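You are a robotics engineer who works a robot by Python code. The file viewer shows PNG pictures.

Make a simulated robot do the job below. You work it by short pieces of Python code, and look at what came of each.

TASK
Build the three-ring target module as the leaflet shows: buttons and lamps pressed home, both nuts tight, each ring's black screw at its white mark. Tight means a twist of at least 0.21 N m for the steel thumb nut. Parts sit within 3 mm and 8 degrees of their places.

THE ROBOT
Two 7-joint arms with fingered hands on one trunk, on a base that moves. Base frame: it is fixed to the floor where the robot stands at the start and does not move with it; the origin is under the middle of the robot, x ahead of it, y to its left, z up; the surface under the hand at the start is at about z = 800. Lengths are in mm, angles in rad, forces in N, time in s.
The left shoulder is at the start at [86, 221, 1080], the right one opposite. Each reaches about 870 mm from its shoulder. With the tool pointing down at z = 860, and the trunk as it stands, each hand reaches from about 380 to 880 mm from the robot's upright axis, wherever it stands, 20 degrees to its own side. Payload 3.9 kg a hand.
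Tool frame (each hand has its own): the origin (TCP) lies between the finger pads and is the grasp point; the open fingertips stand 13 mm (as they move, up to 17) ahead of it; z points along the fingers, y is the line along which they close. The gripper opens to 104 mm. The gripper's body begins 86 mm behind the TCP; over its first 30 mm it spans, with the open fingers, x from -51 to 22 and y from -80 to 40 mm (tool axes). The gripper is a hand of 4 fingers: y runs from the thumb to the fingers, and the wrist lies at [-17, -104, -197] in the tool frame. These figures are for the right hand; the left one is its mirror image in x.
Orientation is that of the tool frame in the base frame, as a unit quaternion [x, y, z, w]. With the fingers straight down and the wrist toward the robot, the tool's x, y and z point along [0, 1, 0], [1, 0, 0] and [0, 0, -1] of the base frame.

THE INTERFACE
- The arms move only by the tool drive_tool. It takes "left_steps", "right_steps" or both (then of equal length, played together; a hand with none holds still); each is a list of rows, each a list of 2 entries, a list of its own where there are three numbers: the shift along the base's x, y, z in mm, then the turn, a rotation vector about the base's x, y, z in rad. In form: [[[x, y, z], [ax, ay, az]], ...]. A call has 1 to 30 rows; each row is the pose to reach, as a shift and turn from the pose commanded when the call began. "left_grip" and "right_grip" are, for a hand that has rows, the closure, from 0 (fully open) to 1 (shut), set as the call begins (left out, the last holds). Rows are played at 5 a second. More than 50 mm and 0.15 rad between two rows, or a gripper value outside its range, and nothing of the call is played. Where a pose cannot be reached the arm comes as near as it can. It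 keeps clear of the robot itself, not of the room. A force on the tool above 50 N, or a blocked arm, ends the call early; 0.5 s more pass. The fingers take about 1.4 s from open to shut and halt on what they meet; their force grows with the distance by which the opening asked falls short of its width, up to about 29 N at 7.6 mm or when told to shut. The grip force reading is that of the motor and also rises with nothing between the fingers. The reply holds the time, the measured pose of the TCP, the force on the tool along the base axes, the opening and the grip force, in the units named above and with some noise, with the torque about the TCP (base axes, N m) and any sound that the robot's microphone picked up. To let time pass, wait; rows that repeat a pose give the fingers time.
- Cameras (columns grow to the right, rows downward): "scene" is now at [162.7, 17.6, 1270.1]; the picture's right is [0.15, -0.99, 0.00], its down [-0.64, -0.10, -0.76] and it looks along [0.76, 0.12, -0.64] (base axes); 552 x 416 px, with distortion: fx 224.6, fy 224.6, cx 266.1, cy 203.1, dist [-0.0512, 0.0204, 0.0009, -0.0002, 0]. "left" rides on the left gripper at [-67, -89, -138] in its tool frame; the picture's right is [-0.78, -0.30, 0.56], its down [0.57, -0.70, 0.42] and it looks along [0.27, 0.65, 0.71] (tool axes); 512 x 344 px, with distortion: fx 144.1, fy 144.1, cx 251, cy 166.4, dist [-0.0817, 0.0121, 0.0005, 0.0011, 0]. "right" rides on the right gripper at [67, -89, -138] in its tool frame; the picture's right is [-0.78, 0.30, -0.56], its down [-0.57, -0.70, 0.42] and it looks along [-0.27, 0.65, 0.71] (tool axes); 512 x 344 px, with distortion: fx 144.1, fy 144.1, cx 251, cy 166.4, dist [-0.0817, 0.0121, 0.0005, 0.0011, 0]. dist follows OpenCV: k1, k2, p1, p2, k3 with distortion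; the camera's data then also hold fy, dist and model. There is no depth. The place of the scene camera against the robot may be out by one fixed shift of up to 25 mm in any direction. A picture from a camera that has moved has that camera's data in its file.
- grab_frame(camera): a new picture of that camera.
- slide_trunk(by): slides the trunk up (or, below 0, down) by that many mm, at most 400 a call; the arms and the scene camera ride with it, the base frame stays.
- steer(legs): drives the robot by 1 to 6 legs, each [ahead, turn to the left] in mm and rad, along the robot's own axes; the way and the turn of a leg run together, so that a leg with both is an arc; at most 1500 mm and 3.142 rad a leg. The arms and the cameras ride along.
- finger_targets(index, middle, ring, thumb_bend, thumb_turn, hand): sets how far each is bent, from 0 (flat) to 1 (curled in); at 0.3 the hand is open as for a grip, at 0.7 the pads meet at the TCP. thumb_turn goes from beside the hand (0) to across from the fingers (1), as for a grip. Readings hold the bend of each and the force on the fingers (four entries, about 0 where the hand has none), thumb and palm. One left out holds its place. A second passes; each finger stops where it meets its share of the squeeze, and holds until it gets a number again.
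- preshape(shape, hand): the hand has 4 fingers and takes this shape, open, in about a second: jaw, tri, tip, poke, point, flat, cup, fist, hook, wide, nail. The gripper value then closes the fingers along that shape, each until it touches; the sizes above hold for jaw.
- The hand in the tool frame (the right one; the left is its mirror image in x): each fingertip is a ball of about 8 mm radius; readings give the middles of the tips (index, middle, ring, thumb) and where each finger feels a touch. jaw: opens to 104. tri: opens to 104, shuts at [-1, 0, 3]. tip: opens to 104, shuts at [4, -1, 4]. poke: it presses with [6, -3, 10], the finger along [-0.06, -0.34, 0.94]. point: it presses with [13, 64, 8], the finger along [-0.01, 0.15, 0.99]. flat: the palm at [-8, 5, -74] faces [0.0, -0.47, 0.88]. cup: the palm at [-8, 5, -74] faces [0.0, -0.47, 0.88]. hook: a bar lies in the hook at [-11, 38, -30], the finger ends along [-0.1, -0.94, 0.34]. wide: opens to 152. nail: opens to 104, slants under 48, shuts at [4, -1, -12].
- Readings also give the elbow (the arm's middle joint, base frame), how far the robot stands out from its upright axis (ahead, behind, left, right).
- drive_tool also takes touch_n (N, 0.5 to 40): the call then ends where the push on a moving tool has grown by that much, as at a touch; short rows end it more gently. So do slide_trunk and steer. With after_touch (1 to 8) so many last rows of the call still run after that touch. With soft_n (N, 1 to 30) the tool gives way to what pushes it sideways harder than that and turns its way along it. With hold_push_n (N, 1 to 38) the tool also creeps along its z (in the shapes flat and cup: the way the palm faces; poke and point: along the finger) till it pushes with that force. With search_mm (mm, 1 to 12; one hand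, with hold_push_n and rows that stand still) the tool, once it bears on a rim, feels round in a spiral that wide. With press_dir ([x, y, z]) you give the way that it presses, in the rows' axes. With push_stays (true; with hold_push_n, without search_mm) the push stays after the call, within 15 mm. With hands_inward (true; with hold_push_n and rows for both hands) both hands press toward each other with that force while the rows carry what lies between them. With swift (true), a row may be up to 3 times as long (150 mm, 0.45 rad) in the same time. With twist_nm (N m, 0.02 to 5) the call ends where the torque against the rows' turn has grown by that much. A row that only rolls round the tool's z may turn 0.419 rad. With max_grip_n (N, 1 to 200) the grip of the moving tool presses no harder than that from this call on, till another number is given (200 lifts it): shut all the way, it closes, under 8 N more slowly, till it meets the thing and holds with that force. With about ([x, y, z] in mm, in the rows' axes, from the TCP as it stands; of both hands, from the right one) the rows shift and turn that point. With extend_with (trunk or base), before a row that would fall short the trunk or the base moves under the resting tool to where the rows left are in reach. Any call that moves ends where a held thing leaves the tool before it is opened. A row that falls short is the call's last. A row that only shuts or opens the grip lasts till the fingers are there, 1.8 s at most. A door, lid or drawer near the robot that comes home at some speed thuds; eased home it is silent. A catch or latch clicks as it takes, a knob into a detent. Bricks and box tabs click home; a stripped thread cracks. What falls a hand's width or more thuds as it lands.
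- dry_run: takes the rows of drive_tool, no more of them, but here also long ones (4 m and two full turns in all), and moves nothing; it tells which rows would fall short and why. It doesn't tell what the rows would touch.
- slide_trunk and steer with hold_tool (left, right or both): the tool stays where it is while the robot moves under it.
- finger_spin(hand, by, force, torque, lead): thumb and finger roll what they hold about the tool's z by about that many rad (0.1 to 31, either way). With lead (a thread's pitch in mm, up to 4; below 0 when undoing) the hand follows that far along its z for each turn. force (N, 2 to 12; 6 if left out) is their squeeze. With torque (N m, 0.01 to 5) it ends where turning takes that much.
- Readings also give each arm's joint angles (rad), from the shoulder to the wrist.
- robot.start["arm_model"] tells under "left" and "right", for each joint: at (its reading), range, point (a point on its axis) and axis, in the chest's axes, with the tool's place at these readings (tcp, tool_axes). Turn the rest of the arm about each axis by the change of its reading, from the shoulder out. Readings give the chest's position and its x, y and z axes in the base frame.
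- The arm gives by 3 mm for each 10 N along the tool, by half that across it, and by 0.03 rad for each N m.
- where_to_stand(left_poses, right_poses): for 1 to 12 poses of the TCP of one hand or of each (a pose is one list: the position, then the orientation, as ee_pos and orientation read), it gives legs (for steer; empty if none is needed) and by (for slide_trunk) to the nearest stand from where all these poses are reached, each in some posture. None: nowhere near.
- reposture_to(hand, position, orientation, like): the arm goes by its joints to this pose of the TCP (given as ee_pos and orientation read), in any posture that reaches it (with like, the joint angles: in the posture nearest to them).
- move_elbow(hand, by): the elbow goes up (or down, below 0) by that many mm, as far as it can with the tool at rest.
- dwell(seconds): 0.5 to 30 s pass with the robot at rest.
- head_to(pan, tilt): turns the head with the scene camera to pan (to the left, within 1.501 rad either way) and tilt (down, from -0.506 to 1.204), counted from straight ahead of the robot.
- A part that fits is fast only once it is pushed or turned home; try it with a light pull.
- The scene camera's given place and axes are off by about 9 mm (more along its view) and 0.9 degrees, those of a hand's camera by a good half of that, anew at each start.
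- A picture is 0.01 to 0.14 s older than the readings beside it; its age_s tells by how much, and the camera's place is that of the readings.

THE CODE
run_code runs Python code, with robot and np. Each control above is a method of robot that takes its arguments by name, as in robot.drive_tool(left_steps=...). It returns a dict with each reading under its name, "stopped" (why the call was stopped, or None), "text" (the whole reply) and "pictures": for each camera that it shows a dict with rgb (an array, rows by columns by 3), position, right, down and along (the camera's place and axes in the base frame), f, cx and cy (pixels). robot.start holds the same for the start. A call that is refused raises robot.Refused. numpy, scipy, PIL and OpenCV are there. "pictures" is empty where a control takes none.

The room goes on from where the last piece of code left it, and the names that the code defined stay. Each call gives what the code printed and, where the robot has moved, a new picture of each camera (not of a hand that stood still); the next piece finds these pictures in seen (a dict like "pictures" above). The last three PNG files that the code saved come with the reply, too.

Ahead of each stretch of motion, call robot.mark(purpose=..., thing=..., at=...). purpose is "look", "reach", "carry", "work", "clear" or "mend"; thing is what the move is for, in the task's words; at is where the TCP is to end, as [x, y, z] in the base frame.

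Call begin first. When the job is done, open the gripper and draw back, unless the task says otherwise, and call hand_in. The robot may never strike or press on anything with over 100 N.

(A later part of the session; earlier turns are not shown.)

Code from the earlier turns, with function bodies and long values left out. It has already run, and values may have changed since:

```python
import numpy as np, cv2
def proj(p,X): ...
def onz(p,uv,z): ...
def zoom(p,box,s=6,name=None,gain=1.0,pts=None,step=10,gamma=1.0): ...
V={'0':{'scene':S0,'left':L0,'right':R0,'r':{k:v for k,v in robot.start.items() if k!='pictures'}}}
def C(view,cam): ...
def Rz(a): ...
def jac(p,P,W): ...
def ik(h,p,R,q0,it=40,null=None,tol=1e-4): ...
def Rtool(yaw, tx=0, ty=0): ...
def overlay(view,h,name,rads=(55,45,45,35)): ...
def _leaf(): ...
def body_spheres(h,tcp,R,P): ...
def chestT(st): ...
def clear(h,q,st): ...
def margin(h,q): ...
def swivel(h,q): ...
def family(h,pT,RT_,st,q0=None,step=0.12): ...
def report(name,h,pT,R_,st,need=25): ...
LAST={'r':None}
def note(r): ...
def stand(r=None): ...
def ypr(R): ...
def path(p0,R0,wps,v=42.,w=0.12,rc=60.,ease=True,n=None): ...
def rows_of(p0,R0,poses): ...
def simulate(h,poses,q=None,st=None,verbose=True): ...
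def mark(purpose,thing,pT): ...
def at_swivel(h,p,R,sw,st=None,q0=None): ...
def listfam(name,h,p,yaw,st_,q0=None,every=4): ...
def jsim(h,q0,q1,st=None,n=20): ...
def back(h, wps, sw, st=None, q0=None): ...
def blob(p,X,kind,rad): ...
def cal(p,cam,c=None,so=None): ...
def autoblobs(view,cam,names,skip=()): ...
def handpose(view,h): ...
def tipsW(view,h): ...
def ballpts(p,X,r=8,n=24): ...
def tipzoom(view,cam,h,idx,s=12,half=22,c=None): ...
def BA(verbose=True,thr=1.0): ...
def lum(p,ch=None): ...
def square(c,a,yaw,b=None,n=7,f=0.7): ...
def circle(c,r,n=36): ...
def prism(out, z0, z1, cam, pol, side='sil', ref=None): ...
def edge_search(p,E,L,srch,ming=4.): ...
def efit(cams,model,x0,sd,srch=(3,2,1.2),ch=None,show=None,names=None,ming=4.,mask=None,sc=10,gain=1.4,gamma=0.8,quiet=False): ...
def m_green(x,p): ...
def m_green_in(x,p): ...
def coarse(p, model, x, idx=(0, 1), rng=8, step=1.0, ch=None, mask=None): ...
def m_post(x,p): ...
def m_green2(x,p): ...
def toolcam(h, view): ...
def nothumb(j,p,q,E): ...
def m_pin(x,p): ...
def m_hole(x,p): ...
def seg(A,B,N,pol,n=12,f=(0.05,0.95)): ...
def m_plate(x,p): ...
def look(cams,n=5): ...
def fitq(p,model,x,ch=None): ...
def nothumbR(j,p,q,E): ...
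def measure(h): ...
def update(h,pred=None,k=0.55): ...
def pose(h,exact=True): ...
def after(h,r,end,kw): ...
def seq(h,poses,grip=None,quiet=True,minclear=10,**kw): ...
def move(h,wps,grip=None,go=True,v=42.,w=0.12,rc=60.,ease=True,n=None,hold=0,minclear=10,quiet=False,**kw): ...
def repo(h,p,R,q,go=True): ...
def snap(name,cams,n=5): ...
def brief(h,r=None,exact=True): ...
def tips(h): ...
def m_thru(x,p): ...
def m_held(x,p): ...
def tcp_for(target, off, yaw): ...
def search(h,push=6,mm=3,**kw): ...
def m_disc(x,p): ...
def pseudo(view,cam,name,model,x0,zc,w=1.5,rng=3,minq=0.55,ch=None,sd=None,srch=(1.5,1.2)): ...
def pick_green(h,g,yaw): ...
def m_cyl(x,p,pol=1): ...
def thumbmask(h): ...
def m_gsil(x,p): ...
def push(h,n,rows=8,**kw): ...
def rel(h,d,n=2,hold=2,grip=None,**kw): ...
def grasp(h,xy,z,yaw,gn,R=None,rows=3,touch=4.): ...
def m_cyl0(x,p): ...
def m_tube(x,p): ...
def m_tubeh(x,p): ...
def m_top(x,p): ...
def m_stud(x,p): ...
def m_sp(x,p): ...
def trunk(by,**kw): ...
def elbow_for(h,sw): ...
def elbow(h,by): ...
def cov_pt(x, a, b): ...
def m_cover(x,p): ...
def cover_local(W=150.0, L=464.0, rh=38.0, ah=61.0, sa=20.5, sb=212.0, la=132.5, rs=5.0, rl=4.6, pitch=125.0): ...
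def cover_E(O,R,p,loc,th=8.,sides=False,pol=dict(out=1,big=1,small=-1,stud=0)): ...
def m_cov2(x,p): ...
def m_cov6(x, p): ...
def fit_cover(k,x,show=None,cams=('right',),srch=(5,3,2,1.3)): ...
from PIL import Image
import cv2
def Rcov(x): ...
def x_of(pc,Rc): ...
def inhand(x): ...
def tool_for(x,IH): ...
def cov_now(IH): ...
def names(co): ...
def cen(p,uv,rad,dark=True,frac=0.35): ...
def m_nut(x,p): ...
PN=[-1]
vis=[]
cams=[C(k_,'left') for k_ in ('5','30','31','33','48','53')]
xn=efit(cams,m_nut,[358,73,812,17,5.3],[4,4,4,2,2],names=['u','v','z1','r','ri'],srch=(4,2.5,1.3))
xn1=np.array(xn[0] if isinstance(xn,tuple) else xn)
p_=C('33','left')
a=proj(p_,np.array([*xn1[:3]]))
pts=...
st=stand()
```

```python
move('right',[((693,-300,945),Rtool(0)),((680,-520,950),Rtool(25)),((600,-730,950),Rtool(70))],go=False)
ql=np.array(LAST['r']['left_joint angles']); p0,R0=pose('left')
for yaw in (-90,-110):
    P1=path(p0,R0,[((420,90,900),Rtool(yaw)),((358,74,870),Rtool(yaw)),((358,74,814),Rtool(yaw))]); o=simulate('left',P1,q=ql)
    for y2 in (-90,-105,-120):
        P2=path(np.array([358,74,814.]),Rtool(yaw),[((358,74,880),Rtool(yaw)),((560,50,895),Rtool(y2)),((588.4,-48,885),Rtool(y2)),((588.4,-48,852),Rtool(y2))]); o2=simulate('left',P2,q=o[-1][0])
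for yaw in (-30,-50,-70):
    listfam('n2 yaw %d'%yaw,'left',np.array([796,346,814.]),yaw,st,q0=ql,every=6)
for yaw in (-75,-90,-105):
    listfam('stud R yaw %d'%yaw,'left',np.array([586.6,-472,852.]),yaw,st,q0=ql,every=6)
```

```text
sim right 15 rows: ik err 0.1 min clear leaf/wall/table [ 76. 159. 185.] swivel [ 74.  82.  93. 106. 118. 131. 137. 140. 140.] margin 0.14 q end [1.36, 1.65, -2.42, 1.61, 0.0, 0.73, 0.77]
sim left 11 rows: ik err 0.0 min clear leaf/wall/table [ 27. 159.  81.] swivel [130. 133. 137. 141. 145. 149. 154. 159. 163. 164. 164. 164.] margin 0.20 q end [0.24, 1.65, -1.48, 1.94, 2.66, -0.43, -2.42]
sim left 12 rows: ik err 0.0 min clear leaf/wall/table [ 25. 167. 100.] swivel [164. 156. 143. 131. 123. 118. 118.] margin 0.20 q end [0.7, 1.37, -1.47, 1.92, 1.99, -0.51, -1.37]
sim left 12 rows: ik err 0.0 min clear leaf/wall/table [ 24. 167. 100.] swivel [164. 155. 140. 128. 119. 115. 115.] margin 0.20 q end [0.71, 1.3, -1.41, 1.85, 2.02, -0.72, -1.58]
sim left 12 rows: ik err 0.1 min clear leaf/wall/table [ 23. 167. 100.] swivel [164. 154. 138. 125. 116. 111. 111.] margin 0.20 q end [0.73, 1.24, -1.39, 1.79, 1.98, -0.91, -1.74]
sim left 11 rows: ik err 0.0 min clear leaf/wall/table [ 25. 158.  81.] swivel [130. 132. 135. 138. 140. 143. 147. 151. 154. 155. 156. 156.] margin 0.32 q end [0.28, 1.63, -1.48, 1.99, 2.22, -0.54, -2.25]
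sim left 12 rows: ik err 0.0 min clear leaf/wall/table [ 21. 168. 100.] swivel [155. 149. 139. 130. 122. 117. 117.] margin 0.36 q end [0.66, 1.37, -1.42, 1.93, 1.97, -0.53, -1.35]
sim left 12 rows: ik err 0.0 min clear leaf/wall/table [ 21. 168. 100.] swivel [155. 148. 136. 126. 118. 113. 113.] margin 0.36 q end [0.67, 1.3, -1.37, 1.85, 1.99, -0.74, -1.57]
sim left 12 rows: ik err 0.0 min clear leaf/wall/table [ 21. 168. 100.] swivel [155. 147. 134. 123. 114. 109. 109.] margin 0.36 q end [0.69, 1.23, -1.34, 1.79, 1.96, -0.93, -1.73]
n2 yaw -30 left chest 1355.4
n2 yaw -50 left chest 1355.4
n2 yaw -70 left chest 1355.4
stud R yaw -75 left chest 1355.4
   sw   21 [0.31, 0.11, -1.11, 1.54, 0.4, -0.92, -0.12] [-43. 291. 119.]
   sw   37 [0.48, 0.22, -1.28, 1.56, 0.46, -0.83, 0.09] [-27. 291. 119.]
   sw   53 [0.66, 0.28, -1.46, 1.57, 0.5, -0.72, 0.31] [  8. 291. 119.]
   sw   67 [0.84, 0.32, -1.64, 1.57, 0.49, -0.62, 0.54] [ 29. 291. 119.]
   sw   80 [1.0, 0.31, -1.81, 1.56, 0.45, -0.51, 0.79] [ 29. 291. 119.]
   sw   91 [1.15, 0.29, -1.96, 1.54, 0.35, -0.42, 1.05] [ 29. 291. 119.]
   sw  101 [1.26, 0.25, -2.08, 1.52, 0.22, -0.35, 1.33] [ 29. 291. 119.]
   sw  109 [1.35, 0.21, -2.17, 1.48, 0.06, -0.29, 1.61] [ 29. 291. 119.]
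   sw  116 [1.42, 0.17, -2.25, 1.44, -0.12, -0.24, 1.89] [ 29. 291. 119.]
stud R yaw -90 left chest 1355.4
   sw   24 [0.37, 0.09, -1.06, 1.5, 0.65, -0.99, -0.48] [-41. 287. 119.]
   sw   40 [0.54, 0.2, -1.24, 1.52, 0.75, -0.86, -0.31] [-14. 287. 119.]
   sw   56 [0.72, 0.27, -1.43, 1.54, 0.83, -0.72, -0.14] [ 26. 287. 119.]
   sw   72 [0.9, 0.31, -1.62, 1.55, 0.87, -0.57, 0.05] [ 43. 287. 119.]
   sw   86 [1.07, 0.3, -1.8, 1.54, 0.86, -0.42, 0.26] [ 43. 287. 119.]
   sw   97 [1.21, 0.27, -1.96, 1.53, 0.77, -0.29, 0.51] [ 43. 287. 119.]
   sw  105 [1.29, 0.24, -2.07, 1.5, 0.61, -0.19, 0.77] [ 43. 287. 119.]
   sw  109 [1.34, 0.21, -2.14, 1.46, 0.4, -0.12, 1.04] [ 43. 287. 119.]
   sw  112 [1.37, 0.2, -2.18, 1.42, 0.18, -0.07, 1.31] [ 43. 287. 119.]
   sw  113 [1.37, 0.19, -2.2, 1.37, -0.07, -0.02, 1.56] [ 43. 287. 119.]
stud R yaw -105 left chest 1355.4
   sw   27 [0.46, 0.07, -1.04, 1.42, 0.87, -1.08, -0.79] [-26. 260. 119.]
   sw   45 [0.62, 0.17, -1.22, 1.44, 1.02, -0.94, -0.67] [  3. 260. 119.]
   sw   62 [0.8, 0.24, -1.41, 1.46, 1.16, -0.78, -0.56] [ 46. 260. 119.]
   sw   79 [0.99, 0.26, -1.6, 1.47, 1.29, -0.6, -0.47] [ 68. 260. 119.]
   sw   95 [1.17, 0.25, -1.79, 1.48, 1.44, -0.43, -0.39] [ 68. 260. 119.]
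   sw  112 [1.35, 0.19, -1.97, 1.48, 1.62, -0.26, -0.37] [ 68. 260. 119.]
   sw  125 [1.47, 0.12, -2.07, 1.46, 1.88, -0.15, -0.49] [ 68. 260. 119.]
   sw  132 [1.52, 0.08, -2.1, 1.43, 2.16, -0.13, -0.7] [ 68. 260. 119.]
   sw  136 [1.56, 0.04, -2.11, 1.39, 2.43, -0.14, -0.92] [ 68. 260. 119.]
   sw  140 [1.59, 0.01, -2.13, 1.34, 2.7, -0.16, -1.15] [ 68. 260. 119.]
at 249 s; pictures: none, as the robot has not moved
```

```python
qr=np.array(LAST['r']['right_joint angles'])
for yaw in (45,60,90):
    listfam('hole R yaw %d'%yaw,'right',np.array([626.7,-385.3,851.]),yaw,st,q0=qr,every=5)
for yaw in (20,60):
    listfam('wr3 yaw %d'%yaw,'right',np.array([573,-610,813.]),yaw,st,q0=qr,every=5)
for yaw in (60,90):
    listfam('hole M yaw %d'%yaw,'right',np.array([627.2,-260,851.]),yaw,st,q0=qr,every=5)
st2=(st[0],st[1],st[2],1285.)
for yaw in (0,20,40):
    listfam('n2 yaw %d'%yaw,'left',np.array([796,346,814.]),yaw,st2,q0=ql,every=6)
```

```text
.46, 1.21] [ 43. 231. 118.]
   sw   98 [0.87, 1.01, -1.85, 1.88, -0.15, -0.43, 1.41] [ 44. 231. 118.]
   sw  105 [0.99, 0.99, -1.98, 1.85, -0.26, -0.42, 1.62] [ 44. 231. 118.]
   sw  111 [1.1, 0.96, -2.11, 1.83, -0.38, -0.41, 1.83] [ 44. 231. 118.]
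   sw  118 [1.21, 0.91, -2.23, 1.8, -0.5, -0.41, 2.05] [ 44. 231. 118.]
   sw  126 [1.32, 0.84, -2.35, 1.78, -0.6, -0.42, 2.27] [ 44. 231. 118.]
   sw  134 [1.43, 0.76, -2.47, 1.76, -0.69, -0.46, 2.49] [ 44. 231. 118.]
hole R yaw 60 right chest 1355.4
   sw   49 [0.08, 0.71, -0.82, 1.94, 0.68, -0.82, -0.26] [ 40. 240. 117.]
   sw   60 [0.2, 0.83, -0.98, 1.95, 0.68, -0.71, -0.1] [ 49. 240. 117.]
   sw   70 [0.33, 0.92, -1.14, 1.95, 0.65, -0.6, 0.06] [ 56. 240. 117.]
   sw   78 [0.46, 0.98, -1.31, 1.94, 0.59, -0.51, 0.22] [ 59. 240. 117.]
   sw   85 [0.59, 1.01, -1.47, 1.93, 0.5, -0.43, 0.4] [ 59. 240. 117.]
   sw   91 [0.71, 1.03, -1.62, 1.91, 0.38, -0.36, 0.59] [ 59. 240. 117.]
   sw   97 [0.81, 1.03, -1.74, 1.89, 0.25, -0.3, 0.79] [ 59. 240. 117.]
   sw  101 [0.9, 1.02, -1.85, 1.86, 0.09, -0.25, 1.0] [ 59. 240. 117.]
   sw  105 [0.97, 1.01, -1.93, 1.82, -0.08, -0.21, 1.22] [ 59. 240. 118.]
   sw  108 [1.03, 0.99, -2.0, 1.79, -0.26, -0.18, 1.44] [ 59. 240. 118.]
   sw  111 [1.07, 0.98, -2.04, 1.75, -0.44, -0.16, 1.66] [ 59. 240. 118.]
   sw  114 [1.12, 0.96, -2.08, 1.72, -0.62, -0.13, 1.88] [ 59. 240. 118.]
   sw  117 [1.16, 0.94, -2.11, 1.69, -0.81, -0.12, 2.11] [ 59. 240. 118.]
   sw  120 [1.21, 0.92, -2.15, 1.67, -1.0, -0.11, 2.34] [ 59. 240. 118.]
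   sw  124 [1.26, 0.89, -2.19, 1.65, -1.17, -0.12, 2.57] [ 59. 240. 118.]
   sw  131 [1.35, 0.83, -2.29, 1.64, -1.29, -0.16, 2.79] [ 59. 240. 118.]
   sw  141 [1.47, 0.73, -2.44, 1.63, -1.32, -0.26, 2.96] [ 59. 240. 118.]
hole R yaw 90 right chest 1355.4
   sw   76 [0.51, 0.86, -1.11, 1.46, -1.45, 0.77, 1.82] [ 92. 247. 118.]
   sw   84 [0.64, 0.9, -1.3, 1.47, -1.3, 0.66, 1.79] [ 92. 247. 118.]
   sw   92 [0.76, 0.93, -1.49, 1.48, -1.14, 0.56, 1.74] [ 92. 247. 118.]
   sw   99 [0.88, 0.94, -1.66, 1.5, -0.97, 0.48, 1.65] [ 92. 247. 118.]
   sw  105 [0.98, 0.94, -1.82, 1.52, -0.78, 0.4, 1.54] [ 92. 247. 118.]
   sw  110 [1.07, 0.92, -1.95, 1.55, -0.58, 0.33, 1.41] [ 92. 247. 118.]
   sw  115 [1.14, 0.91, -2.06, 1.59, -0.37, 0.28, 1.25] [ 92. 247. 118.]
   sw  118 [1.2, 0.89, -2.15, 1.63, -0.16, 0.24, 1.08] [ 92. 247. 118.]
   sw  122 [1.25, 0.87, -2.21, 1.67, 0.06, 0.2, 0.9] [ 92. 247. 117.]
   sw  125 [1.29, 0.86, -2.26, 1.71, 0.28, 0.18, 0.71] [ 92. 247. 117.]
   sw  128 [1.33, 0.84, -2.3, 1.75, 0.5, 0.16, 0.52] [ 92. 247. 117.]
   sw  131 [1.37, 0.82, -2.32, 1.78, 0.73, 0.14, 0.33] [ 92. 247. 117.]
   sw  134 [1.41, 0.79, -2.35, 1.81, 0.95, 0.14, 0.14] [ 92. 247. 117.]
   sw  139 [1.46, 0.75, -2.39, 1.83, 1.18, 0.16, -0.03] [ 92. 247. 117.]
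   sw  147 [1.54, 0.68, -2.47, 1.84, 1.4, 0.23, -0.17] [ 92. 247. 117.]
wr3 yaw 20 right chest 1355.4
   sw   85 [-0.35, 1.06, -0.62, 1.89, 0.2, -0.36, 0.59] [100. 278.  79.]
   sw   90 [-0.3, 1.13, -0.72, 1.87, 0.06, -0.31, 0.81] [100. 278.  79.]
   sw   95 [-0.24, 1.19, -0.81, 1.84, -0.1, -0.27, 1.03] [100. 278.  80.]
   sw   99 [-0.17, 1.24, -0.89, 1.81, -0.26, -0.24, 1.25] [100. 278.  80.]
   sw  104 [-0.1, 1.28, -0.98, 1.78, -0.43, -0.22, 1.47] [100. 278.  80.]
   sw  108 [-0.03, 1.31, -1.07, 1.76, -0.59, -0.21, 1.69] [100. 278.  80.]
   sw  112 [0.06, 1.35, -1.16, 1.74, -0.75, -0.2, 1.9] [100. 278.  80.]
   sw  116 [0.17, 1.37, -1.29, 1.72, -0.89, -0.21, 2.1] [100. 278.  80.]
   sw  122 [0.31, 1.4, -1.44, 1.71, -1.0, -0.23, 2.28] [100. 278.  80.]
   sw  127 [0.47, 1.41, -1.62, 1.71, -1.08, -0.27, 2.43] [100. 278.  80.]
   sw  133 [0.64, 1.4, -1.83, 1.7, -1.13, -0.32, 2.55] [100. 278.  80.]
   sw  140 [0.81, 1.37, -2.04, 1.7, -1.15, -0.38, 2.66] [100. 278.  80.]
   sw  147 [0.98, 1.32, -2.25, 1.69, -1.15, -0.45, 2.76] [100. 278.  80.]
wr3 yaw 60 right chest 1355.4
   sw   44 [-0.29, 0.48, 0.12, 1.45, -1.92, 1.17, 1.56] [174. 294.  80.]
   sw   55 [-0.29, 0.64, -0.04, 1.45, -1.76, 1.04, 1.6] [174. 294.  80.]
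   sw   66 [-0.27, 0.79, -0.19, 1.44, -1.6, 0.91, 1.62] [174. 294.  80.]
   sw   76 [-0.23, 0.93, -0.36, 1.45, -1.44, 0.79, 1.61] [174. 294.  80.]
   sw   86 [-0.17, 1.05, -0.53, 1.46, -1.27, 0.68, 1.58] [174. 294.  80.]
   sw   94 [-0.09, 1.15, -0.7, 1.48, -1.1, 0.57, 1.52] [174. 294.  80.]
   sw  101 [-0.0, 1.22, -0.87, 1.5, -0.92, 0.49, 1.43] [174. 294.  80.]
   sw  107 [0.09, 1.28, -1.04, 1.53, -0.74, 0.42, 1.32] [174. 294.  80.]
   sw  112 [0.19, 1.32, -1.2, 1.56, -0.56, 0.36, 1.2] [174. 294.  80.]
   sw  116 [0.29, 1.35, -1.34, 1.6, -0.37, 0.31, 1.06] [174. 294.  80.]
   sw  120 [0.38, 1.37, -1.48, 1.64, -0.18, 0.27, 0.91] [174. 294.  79.]
   sw  124 [0.47, 1.39, -1.59, 1.68, 0.02, 0.24, 0.74] [174. 294.  79.]
   sw  127 [0.56, 1.39, -1.7, 1.72, 0.22, 0.21, 0.57] [174. 294.  79.]
   sw  130 [0.64, 1.4, -1.8, 1.76, 0.42, 0.2, 0.4] [174. 294.  79.]
   sw  133 [0.73, 1.39, -1.89, 1.79, 0.63, 0.19, 0.22] [174. 294.  79.]
   sw  137 [0.82, 1.39, -1.98, 1.82, 0.84, 0.19, 0.05] [174. 294.  79.]
   sw  141 [0.92, 1.37, -2.09, 1.84, 1.04, 0.2, -0.11] [174. 294.  79.]
hole M yaw 60 right chest 1355.4
   sw   26 [0.14, 0.35, -0.92, 1.78, 0.4, -0.93, -0.13] [-42. 239. 117.]
   sw   38 [0.26, 0.47, -1.06, 1.79, 0.42, -0.84, 0.05] [-23. 239. 117.]
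   sw   50 [0.4, 0.57, -1.21, 1.79, 0.43, -0.76, 0.23] [ -3. 239. 117.]
   sw   60 [0.54, 0.63, -1.37, 1.8, 0.41, -0.68, 0.42] [ 16. 239. 117.]
   sw   70 [0.68, 0.67, -1.52, 1.79, 0.36, -0.6, 0.61] [ 30. 239. 117.]
   sw   79 [0.81, 0.69, -1.67, 1.78, 0.29, -0.53, 0.81] [ 43. 239. 117.]
   sw   87 [0.94, 0.69, -1.81, 1.76, 0.2, -0.47, 1.02] [ 54. 239. 118.]
   sw   95 [1.05, 0.67, -1.94, 1.74, 0.1, -0.42, 1.23] [ 59. 239. 118.]
   sw  102 [1.15, 0.64, -2.05, 1.71, -0.03, -0.38, 1.46] [ 59. 239. 118.]
   sw  108 [1.24, 0.6, -2.14, 1.68, -0.16, -0.35, 1.69] [ 59. 239. 118.]
   sw  114 [1.31, 0.56, -2.22, 1.65, -0.3, -0.33, 1.92] [ 59. 239. 118.]
   sw  121 [1.39, 0.51, -2.3, 1.63, -0.44, -0.32, 2.15] [ 59. 239. 118.]
   sw  128 [1.46, 0.45, -2.38, 1.6, -0.58, -0.32, 2.39] [ 59. 239. 118.]
   sw  135 [1.54, 0.38, -2.45, 1.58, -0.7, -0.33, 2.63] [ 59. 239. 118.]
   sw  144 [1.62, 0.29, -2.54, 1.56, -0.8, -0.37, 2.86] [ 59. 239. 118.]
hole M yaw 90 right chest 1355.4
   sw   73 [0.73, 0.63, -1.39, 1.73, 1.13, -0.67, -0.45] [ 63. 246. 117.]
   sw   82 [0.85, 0.66, -1.53, 1.73, 1.16, -0.56, -0.37] [ 77. 246. 117.]
   sw   87 [0.92, 0.63, -1.59, 1.36, -1.31, 0.49, 2.08] [ 83. 246. 118.]
   sw   92 [0.99, 0.62, -1.69, 1.36, -1.2, 0.43, 2.04] [ 83. 246. 118.]
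   sw   96 [1.05, 0.62, -1.78, 1.37, -1.08, 0.38, 1.99] [ 83. 246. 118.]
   sw  100 [1.1, 0.61, -1.86, 1.39, -0.95, 0.33, 1.92] [ 83. 246. 118.]
   sw  104 [1.15, 0.63, -1.89, 1.73, 1.18, -0.28, -0.13] [ 83. 246. 117.]
   sw  107 [1.19, 0.59, -2.02, 1.43, -0.65, 0.23, 1.72] [ 83. 246. 118.]
   sw  109 [1.22, 0.58, -2.06, 1.45, -0.52, 0.2, 1.62] [ 83. 246. 118.]
   sw  112 [1.26, 0.57, -2.11, 1.48, -0.34, 0.16, 1.48] [ 83. 246. 118.]
   sw  113 [1.28, 0.57, -2.14, 1.5, -0.21, 0.13, 1.37] [ 83. 246. 118.]
   sw  115 [1.3, 0.58, -2.09, 1.71, 1.0, -0.11, 0.18] [ 83. 246. 117.]
   sw  116 [1.31, 0.56, -2.19, 1.56, 0.1, 0.08, 1.1] [ 83. 246. 118.]
   sw  116 [1.32, 0.55, -2.19, 1.59, 0.22, 0.06, 0.98] [ 83. 246. 117.]
   sw  117 [1.33, 0.55, -2.19, 1.61, 0.35, 0.04, 0.85] [ 83. 246. 117.]
   sw  117 [1.33, 0.55, -2.19, 1.64, 0.48, 0.02, 0.73] [ 83. 246. 117.]
   sw  117 [1.33, 0.55, -2.18, 1.66, 0.61, -0.0, 0.61] [ 83. 246. 117.]
n2 yaw 0 left chest 1285.0
n2 yaw 20 left chest 1285.0
   sw   59 [0.4, 0.9, -0.32, 0.78, 1.03, -0.61, 0.03] [125.  30.  81.]
   sw   78 [0.43, 1.01, -0.58, 0.8, 1.2, -0.52, 0.12] [139.  30.  81.]
   sw   95 [0.51, 1.09, -0.86, 0.82, 1.36, -0.43, 0.19] [150.  30.  81.]
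   sw  112 [0.61, 1.15, -1.14, 0.84, 1.53, -0.34, 0.23] [158.  30.  81.]
   sw  127 [0.73, 1.17, -1.4, 0.84, 1.72, -0.27, 0.21] [163.  30.  81.]
   sw  141 [0.84, 1.17, -1.62, 0.82, 1.96, -0.22, 0.12] [164.  30.  81.]
n2 yaw 40 left chest 1285.0
at 249 s; pictures: none, as the robot has not moved
```

```python
def chain(h,legs,q,p,R,st_=None):
    for wps in legs:
        wps=[(np.array(w[0],float),Rtool(w[1]) if np.isscalar(w[1]) else w[1]) for w in wps]
        o=simulate(h,path(p,R,wps),q=q,st=st_); q=o[-1][0]; p,R=wps[-1]
    return q,p,R
pr0,Rr0=pose('right')
for yw in (0,10):
    chain('right',[[((693,-300,950),0),((680,-520,985),0),((640,-720,990),yw)],[((580,-620,880),yw),((573,-610,813),yw)],[((573,-610,890),yw),((640,-480,895),40),((626.7,-385.3,890),55),((626.7,-385.3,851),55)]],qr,pr0,Rr0)
    print()
for z_,yws in ((1285,(10,20,30)),(1250,(0,10,20,30)),(1220,(0,10))):
    for yaw in yws:
        listfam('n2 yaw %d'%yaw,'left',np.array([796,346,814.]),yaw,(st[0],st[1],st[2],z_),q0=np.array([0.51, 1.09, -0.86, 0.82, 1.36, -0.43, 0.19]),every=14)
```

```text
sim right 14 rows: ik err 0.0 min clear leaf/wall/table [ 76. 159. 185.] swivel [ 74.  79.  87.  96. 107. 117. 125. 126.] margin 0.24 q end [0.64, 1.9, -1.56, 2.08, -0.06, -0.23, 1.79]
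sim right 8 rows: ik err 0.0 min clear leaf/wall/table [ 74. 219.  80.] swivel [126. 126. 125. 124. 122. 120. 120. 119. 119.] margin 0.43 q end [0.37, 1.37, -1.59, 1.84, -0.58, -0.59, 2.17]
sim right 13 rows: ik err 0.0 min clear leaf/wall/table [ 37. 223.  99.] swivel [120. 118. 113. 110. 108. 105. 103. 103.] margin 0.41 q end [0.94, 1.01, -1.91, 1.84, -0.13, -0.28, 1.31]

sim right 14 rows: ik err 0.1 min clear leaf/wall/table [ 76. 159. 185.] swivel [ 74.  79.  87.  96. 107. 118. 126. 127.] margin 0.24 q end [0.51, 1.89, -1.41, 1.98, -0.29, -0.03, 1.89]
sim right 8 rows: ik err 0.0 min clear leaf/wall/table [ 84. 217.  80.] swivel [126. 125. 124. 122. 120. 117. 116. 115. 115.] margin 0.50 q end [0.18, 1.37, -1.34, 1.79, -0.66, -0.39, 2.01]
sim right 12 rows: ik err 0.0 min clear leaf/wall/table [ 36. 224.  98.] swivel [116. 116. 110. 106. 103. 100.  99.] margin 0.44 q end [0.87, 1.02, -1.84, 1.86, -0.01, -0.31, 1.15]

n2 yaw 10 left chest 1285
   sw   40 [0.49, 0.84, -0.11, 0.61, 1.13, -0.71, -0.45] [112.  37.  81.]
   sw   93 [0.55, 1.02, -0.71, 0.66, 1.64, -0.54, -0.37] [138.  38.  81.]
   sw  137 [0.75, 1.08, -1.26, 0.59, 2.2, -0.44, -0.52] [147.  38.  81.]
n2 yaw 20 left chest 1285
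   sw   59 [0.4, 0.9, -0.32, 0.78, 1.03, -0.61, 0.03] [125.  30.  81.]
   sw  101 [0.54, 1.11, -0.95, 0.83, 1.41, -0.4, 0.21] [153.  30.  81.]
   sw  136 [0.81, 1.17, -1.56, 0.83, 1.88, -0.23, 0.16] [164.  30.  81.]
n2 yaw 30 left chest 1285
   sw   59 [0.37, 0.9, -0.36, 0.84, 0.8, -0.61, 0.42] [125.  23.  81.]
   sw   98 [0.51, 1.13, -1.0, 0.89, 1.07, -0.41, 0.72] [155.  23.  81.]
   sw  129 [0.8, 1.2, -1.67, 0.92, 1.22, -0.19, 1.03] [168.  23.  81.]
   sw  144 [0.97, 1.16, -2.17, 0.85, 0.75, 0.04, 1.82] [169.  23.  81.]
n2 yaw 0 left chest 1250
   sw   53 [0.49, 0.93, -0.16, 0.67, 1.33, -0.82, -0.65] [109.  29.  81.]
   sw  101 [0.6, 1.11, -0.74, 0.67, 1.86, -0.66, -0.66] [130.  29.  81.]
   sw  143 [0.81, 1.14, -1.3, 0.57, 2.41, -0.59, -0.84] [133.  29.  81.]
n2 yaw 10 left chest 1250
   sw   63 [0.38, 0.98, -0.26, 0.85, 1.21, -0.71, -0.24] [121.  37.  81.]
   sw  103 [0.54, 1.19, -0.87, 0.88, 1.67, -0.5, -0.18] [143.  38.  81.]
   sw  134 [0.81, 1.25, -1.43, 0.84, 2.17, -0.37, -0.35] [148.  38.  81.]
n2 yaw 20 left chest 1250
   sw   22 [0.38, 0.7, 0.25, 0.88, 0.62, -0.87, -0.14] [81. 30. 81.]
   sw   65 [0.33, 1.0, -0.32, 0.95, 1.01, -0.67, 0.15] [127.  30.  81.]
   sw  103 [0.51, 1.23, -0.95, 0.99, 1.35, -0.43, 0.34] [148.  30.  81.]
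   sw  133 [0.85, 1.3, -1.6, 1.01, 1.68, -0.23, 0.39] [156.  30.  81.]
n2 yaw 30 left chest 1250
   sw   23 [0.36, 0.67, 0.22, 0.93, 0.45, -0.86, 0.15] [78. 23. 81.]
   sw   65 [0.31, 0.99, -0.35, 0.99, 0.8, -0.69, 0.49] [126.  23.  81.]
   sw  101 [0.49, 1.23, -0.98, 1.04, 1.05, -0.46, 0.79] [149.  23.  81.]
   sw  127 [0.83, 1.32, -1.65, 1.06, 1.16, -0.25, 1.06] [158.  23.  81.]
   sw  145 [1.08, 1.28, -2.18, 1.04, 0.97, -0.05, 1.54] [160.  23.  81.]
n2 yaw 0 left chest 1220
   sw   61 [0.42, 1.01, -0.18, 0.83, 1.34, -0.84, -0.52] [109.  29.  81.]
   sw  101 [0.56, 1.22, -0.76, 0.84, 1.84, -0.65, -0.53] [127.  29.  81.]
   sw  133 [0.83, 1.28, -1.33, 0.78, 2.34, -0.55, -0.7] [131.  29.  81.]
n2 yaw 10 left chest 1220
   sw   23 [0.4, 0.74, 0.29, 0.91, 0.76, -0.98, -0.38] [77. 37. 81.]
   sw   66 [0.34, 1.05, -0.25, 0.97, 1.21, -0.75, -0.16] [118.  37.  81.]
   sw  104 [0.52, 1.28, -0.86, 1.0, 1.63, -0.51, -0.09] [137.  38.  81.]
   sw  131 [0.85, 1.35, -1.45, 0.98, 2.07, -0.37, -0.22] [141.  38.  81.]
at 249 s; pictures: none, as the robot has not moved
```

```python
mark('clear','cover',[650,-700,975])
r=move('right',[((693,-300,945),Rtool(0)),((682,-520,970),Rtool(0)),((650,-700,975),Rtool(0))])
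mark('reach','thumb nut',[358,74,814])
r=note(robot.preshape(shape='tip',hand='left')); update('left',pose('left')); print(tips('left'))
yaw=-105
xy=tcp_for(xn1,(0,-4.3),yaw)
r=move('left',[((430,95,905),Rtool(yaw)),((xy[0],xy[1],862),Rtool(yaw))],grip=1-50/104)
print(tips('left'))
k=look(['scene','left','right'])
pl=C(k,'left')
xn=efit([pl],m_nut,xn1,[4,4,0.5,0.5,0.5],names=['u','v','z1','r','ri'],srch=(4,2.5,1.3),show='a.png')
```

```text
sim right 13 rows: ik err 0.0 min clear leaf/wall/table [ 76. 159. 185.] swivel [ 74.  80.  88.  98. 109. 119. 123. 123.] margin 0.28 q end [0.65, 1.82, -1.56, 2.07, -0.02, -0.3, 1.75]
R t 252.7 [ 650.4  -700.35  974.84] ypr [0.05 0.01 0.23] F [ 1.23 -0.17 -0.2 ] M [-0.02, 0.04, 0.0] gap 51.4 gf 0.0 [0.1, 0.0, 0.0, 0.0, 0.0, 0.1] sw 123 q6 -0.29 mg 0.45
[[-12.0, 57.5, 2.7], [11.8, -4.1, -41.1], [29.8, -7.4, -53.9], [-0.8, -59.4, 0.0]]
sim left 9 rows: ik err 0.0 min clear leaf/wall/table [ 24. 159. 129.] swivel [130. 133. 136. 139. 142. 146. 151. 154. 156. 156.] margin 0.32 q end [0.31, 1.79, -1.46, 2.12, 2.32, -0.54, -2.25]
L t 256.1 [363.34  72.67 861.94] ypr [-105.     -0.05    0.05] F [-0.09  0.58 -0.3 ] M [0.02, 0.0, 0.01] gap 48.6 gf 0.1 [0.1, 0.0, 0.0, 0.0, 0.1, 0.0] sw 155 q6 -0.55 mg 0.39
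[[-10.2, 30.2, 3.6], [11.2, -3.1, -45.4], [29.8, -7.4, -53.9], [0.4, -32.9, 4.2]]
fit u=357.1(0.1), v=71.3(0.3), z1=815.2(0.5), r=14.9(0.1), ri=4.9(0.1) | n,mad [(38, 0.07)]
at 256 s; pictures: scene, right, left, a.png
```

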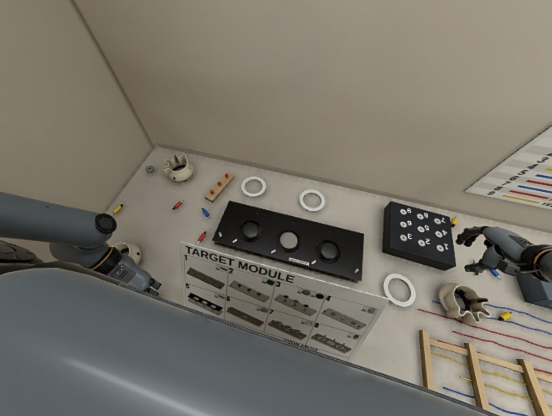

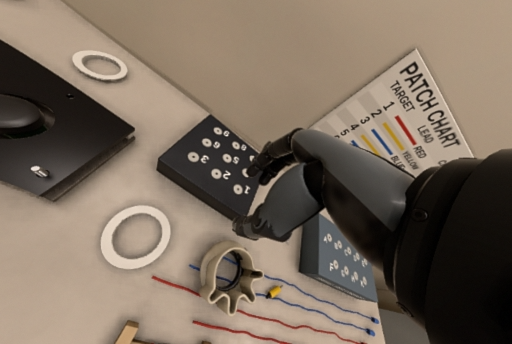

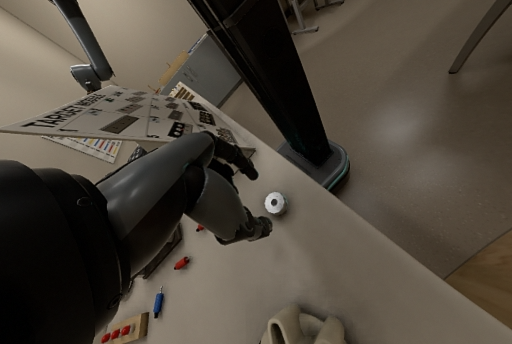

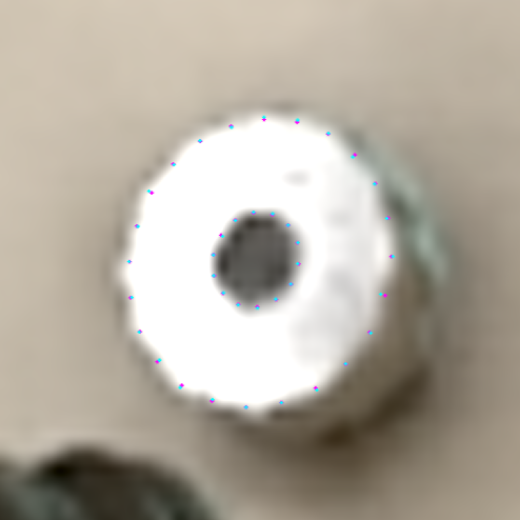

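```python
xa=efit([pl,C('30','left')],m_nut,xn1,[4,4,4,1,1],names=['u','v','z1','r','ri'],srch=(4,2.5,1.3))
xb=efit([pl,C('53','left'),C('31','left'),C('5','left')],m_nut,xn1,[4,4,4,1,1],names=['u','v','z1','r','ri'],srch=(4,2.5,1.3))
a=proj(pl,np.array(xn[:3]))
pts=[proj(pl,np.array([xn[0]+15*np.cos(t),xn[1]+15*np.sin(t),z])) for t in np.linspace(0,6.28,20) for z in (xn[2]-10,)]
zoom(pl,(int(a[0])-22,int(a[1])-20,int(a[0])+22,int(a[1])+24),s=16,name='a.png',gain=1.3,pts=pts)
```

```text
fit u=357.6(0.1), v=69.8(0.3), z1=812.0(0.6), r=15.1(0.1), ri=5.1(0.1) | n,mad [(38, 0.1), (33, 0.24)]
fit u=357.7(0.2), v=73.0(0.2), z1=813.8(0.3), r=14.9(0.1), ri=4.9(0.1) | n,mad [(22, 0.86), (38, 0.12), (38, 0.57), (37, 0.47)]
at 256 s; pictures: a.png
```

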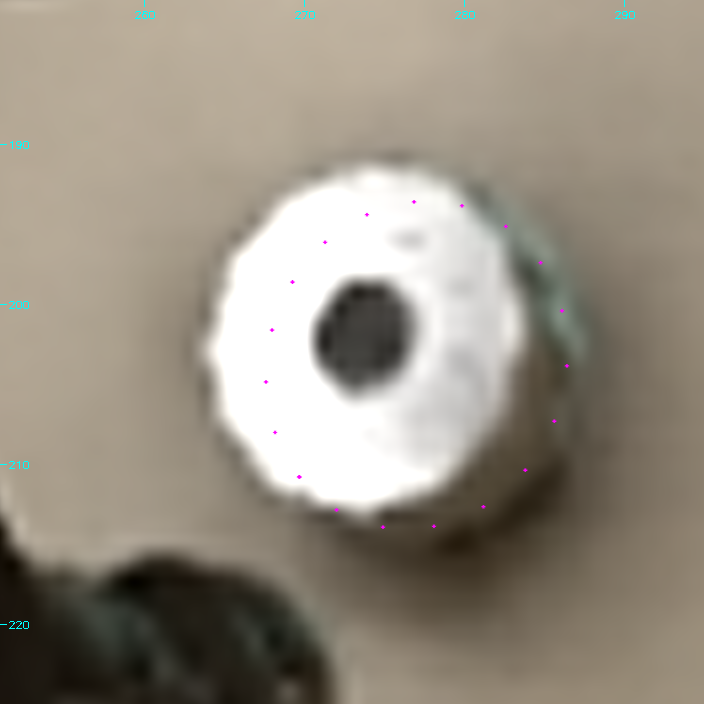

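```python
xy=tcp_for((357.0,71.2),(-1.2,-4.4),yaw); print(xy)
mark('reach','thumb nut',[*xy,814])
r=move('left',[((*xy,826),Rtool(yaw))],v=20,quiet=True)
r=grasp('left',xy,814.0,yaw,14)
print(r['left_touch'] if 'left_touch' in r else None)
```

```text
[360.94  68.9 ]
L t 257.3 [360.82  68.59 825.69] ypr [-105.     -0.08   -0.01] F [-0.2  -0.78 -0.1 ] M [-0.02, -0.02, -0.02] gap 49.9 gf 0.0 [0.0, 0.0, 0.0, 0.0, 0.1, 0.0] sw 157 q6 -0.51 mg 0.50
L t 258.5 [360.63  68.61 814.17] ypr [-105.01   -0.08    0.  ] F [-0.58  0.45 -0.5 ] M [-0.0, 0.02, 0.02] gap 49.9 gf 0.0 [0.1, 0.0, 0.0, 0.0, 0.0, 0.0] sw 157 q6 -0.51 mg 0.53
L t 260.6 [360.46  68.6  814.2 ] ypr [-105.01   -0.09    0.01] F [ 0.2 -0.3 -0.1] M [0.02, 0.01, 0.0] gap 26.7 gf 14.2 [12.8, 0.0, 0.0, 0.1, 12.8, 0.1] sw 157 q6 -0.51 mg 0.53
   > left_touch: [[-8.1, 14.6, 4.1], -, -, [0.4, -16.2, 3.2]]
tips [[-7.6, 17.9, 3.7], [11.0, -2.8, -53.8], [30.8, -6.0, -62.3], [1.8, -22.1, 1.7]]
[[-8.1, 14.6, 4.1], None, None, [0.4, -16.2, 3.2]]
at 261 s; pictures: scene, left
```

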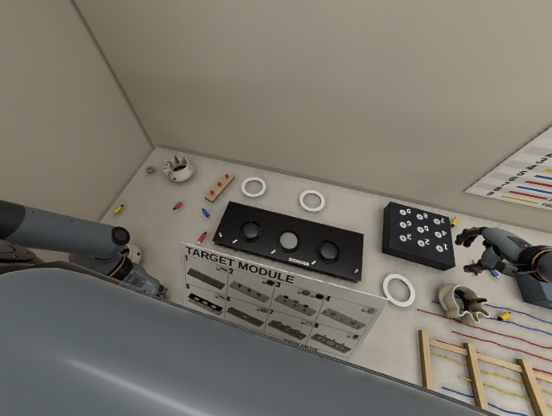

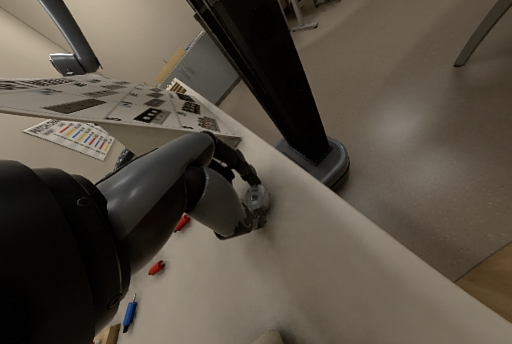

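```python
kg=look(['left'])
SL=np.array([588.4,-48.1]); SR=np.array([586.6,-471.9])
xy2=tcp_for(SL,(-1.2,-4.0),yaw)
mark('carry','thumb nut',[*xy2,866])
p0,R0=pose('left')
r=move('left',[((p0[0]+3,p0[1]+5,880),Rtool(yaw)),((550,55,900),Rtool(yaw)),((*xy2,895),Rtool(yaw)),((*xy2,880),Rtool(yaw))],rc=45)
k=look(['scene','left','right']); pl=C(k,'left'); print(tips('left'))
a=proj(pl,np.array([*SL,870.])); zoom(pl,(int(a[0])-35,int(a[1])-28,int(a[0])+40,int(a[1])+35),s=12,name='a.png',gain=1.6,gamma=0.8,pts=[proj(pl,np.array([*SL,z])) for z in (838.5,854,880.2)])
pg=C(kg,'left'); zoom(pg,(int(a[0])-35,int(a[1])-28,int(a[0])+40,int(a[1])+35),s=12,name='b.png',gain=1.6,gamma=0.8)
```

```text
sim left 11 rows: ik err 0.0 min clear leaf/wall/table [ 21. 168. 101.] swivel [156. 154. 149. 142. 136. 130. 125. 120. 115. 112. 112. 112.] margin 0.37 q end [0.69, 1.35, -1.34, 1.91, 1.99, -0.76, -1.53]
L t 263.3 [591.39 -49.91 880.87] ypr [-104.96    0.08    0.04] F [-0.8  -0.65 -0.6 ] M [-0.02, -0.01, -0.04] gap 25.8 gf 13.8 [13.0, 0.0, 0.1, 0.1, 13.0, 0.0] sw 113 q6 -0.76 mg 0.58
   > left_touch: [[-7.3, 14.0, 4.4], -, -, [-0.9, -16.7, 3.1]]
[[-8.5, 18.4, 3.9], [11.2, -1.9, -57.2], [30.7, -5.4, -63.1], [0.4, -23.2, 3.3]]
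at 263 s; pictures: scene, left, a.png, b.png
```

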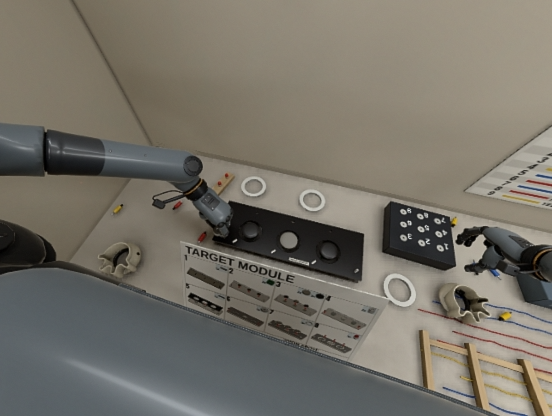

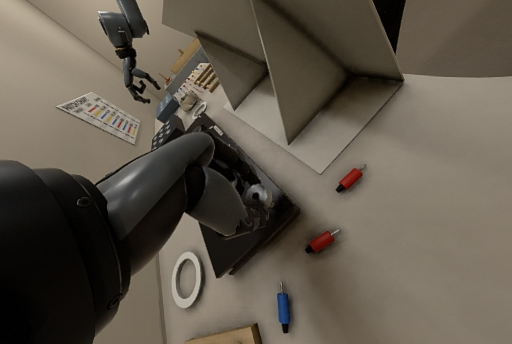

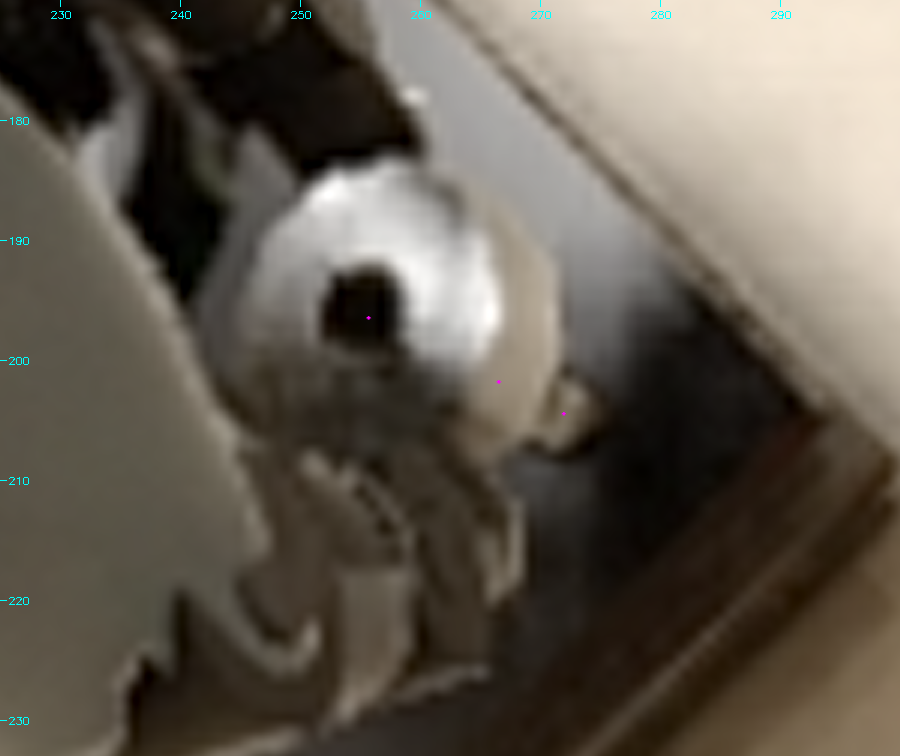

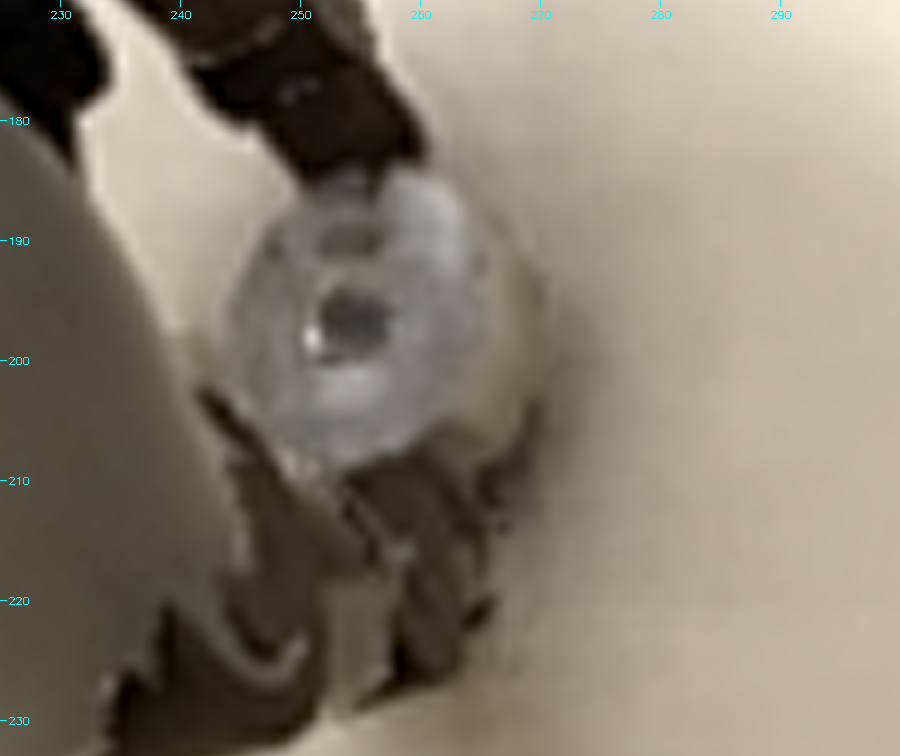

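```python
hc=cen(pl,(255.2,195.7),5); X=onz(pl,hc,881.1); print(hc,X)
d=np.clip(SL-X[:2],-1.2,1.2); print(d)
p0,R0=pose('left')
poses=[(p0+[*(d*0.6),-4],R0),(p0+[*d,-8],R0)]+[(p0+[*d,-z],R0) for z in np.arange(10,26,1.5)]
r=seq('left',poses,touch_n=3.0)
k=look(['left']); pl=C(k,'left'); zoom(pl,(223,170,298,233),s=12,name='a.png',gain=1.6,gamma=0.8,pts=[proj(pl,np.array([*SL,z])) for z in (838.5,854,pose('left')[0][2]+0.2)])
```

```text
[255.21 196.98] [588.99 -47.44 881.1 ]
[-0.59 -0.66]
L t 266.4 [591.29 -50.   858.6 ] ypr [-104.96    0.1     0.11] F [-0.35  1.    0.7 ] M [-0.02, -0.02, 0.01] gap 26.1 gf 14.1 [13.1, 0.0, 0.0, 0.0, 13.3, 0.0] sw 112 q6 -0.75 mg 0.65
   > left_touch: [[-8.2, 13.8, 4.3], -, -, [0.1, -16.6, 2.8]]
   > stopped in row 13 (left hand): the force on the tool changed by as much as was asked; the commanded pose now lies on the row's line, as far along as the tool got
at 266 s; pictures: scene, left, a.png
```

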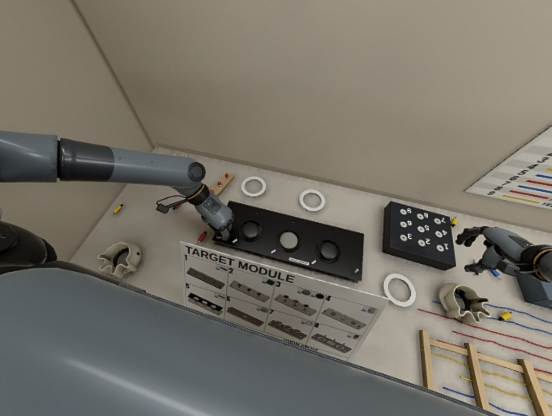

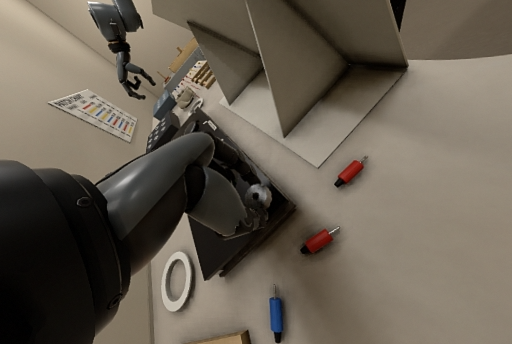

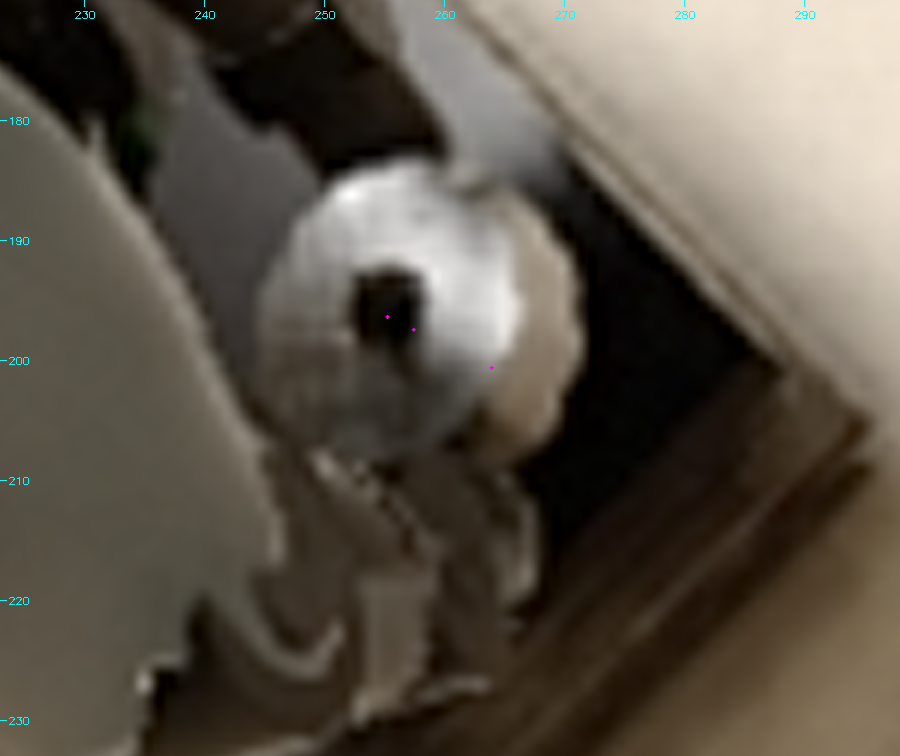

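```python
mark('work','thumb nut',[591.3,-50,852.5])
kb=k
r=note(robot.finger_spin(hand='left',by=6.28,force=6,torque=0.3,lead=1.5)); update('left'); brief('left'); print(tips('left'))
print([l for l in r['text'].split('\n') if not l.startswith(('left_','right_'))])
k=look(['left']); pl=C(k,'left'); zoom(pl,(223,170,298,233),s=12,name='a.png',gain=1.6,gamma=0.8,pts=[proj(pl,np.array([*SL,z])) for z in (838.5,850,855,860)])
```

```text
L t 295.7 [589.57 -49.36 857.41] ypr [-104.99    0.37   -0.45] F [0.28 0.43 0.2 ] M [-0.01, 0.0, 0.02] gap 37.0 gf 0.0 [0.0, 0.0, 0.0, 0.0, 0.1, 0.0] sw 112 q6 -0.76 mg 0.65
   > fingers rolled: 6.283
   > strokes: 4
[[-9.5, 25.1, 3.5], [11.4, -3.7, -46.3], [29.6, -7.0, -54.0], [0.4, -27.4, 2.5]]
['t: 295.7', 'trunk travel left (down, up): [-809.0, 131.0]', 'robot x, y, heading: [299.7, -192.7, 0.357]', 'stands out: [520.0, 235.0, 552.0, 574.0]', 'chest position: [303.6, -194.2, 1356.8]', 'chest axes: [[0.9367, 0.35, -0.0001], [-0.35, 0.9367, 0.0], [0.0001, 0.0, 1.0]]', 'head pan, tilt: [0.3, 1.0]', 'fingers rolled: 6.283', 'strokes: 4']
at 296 s; pictures: scene, left, a.png
```

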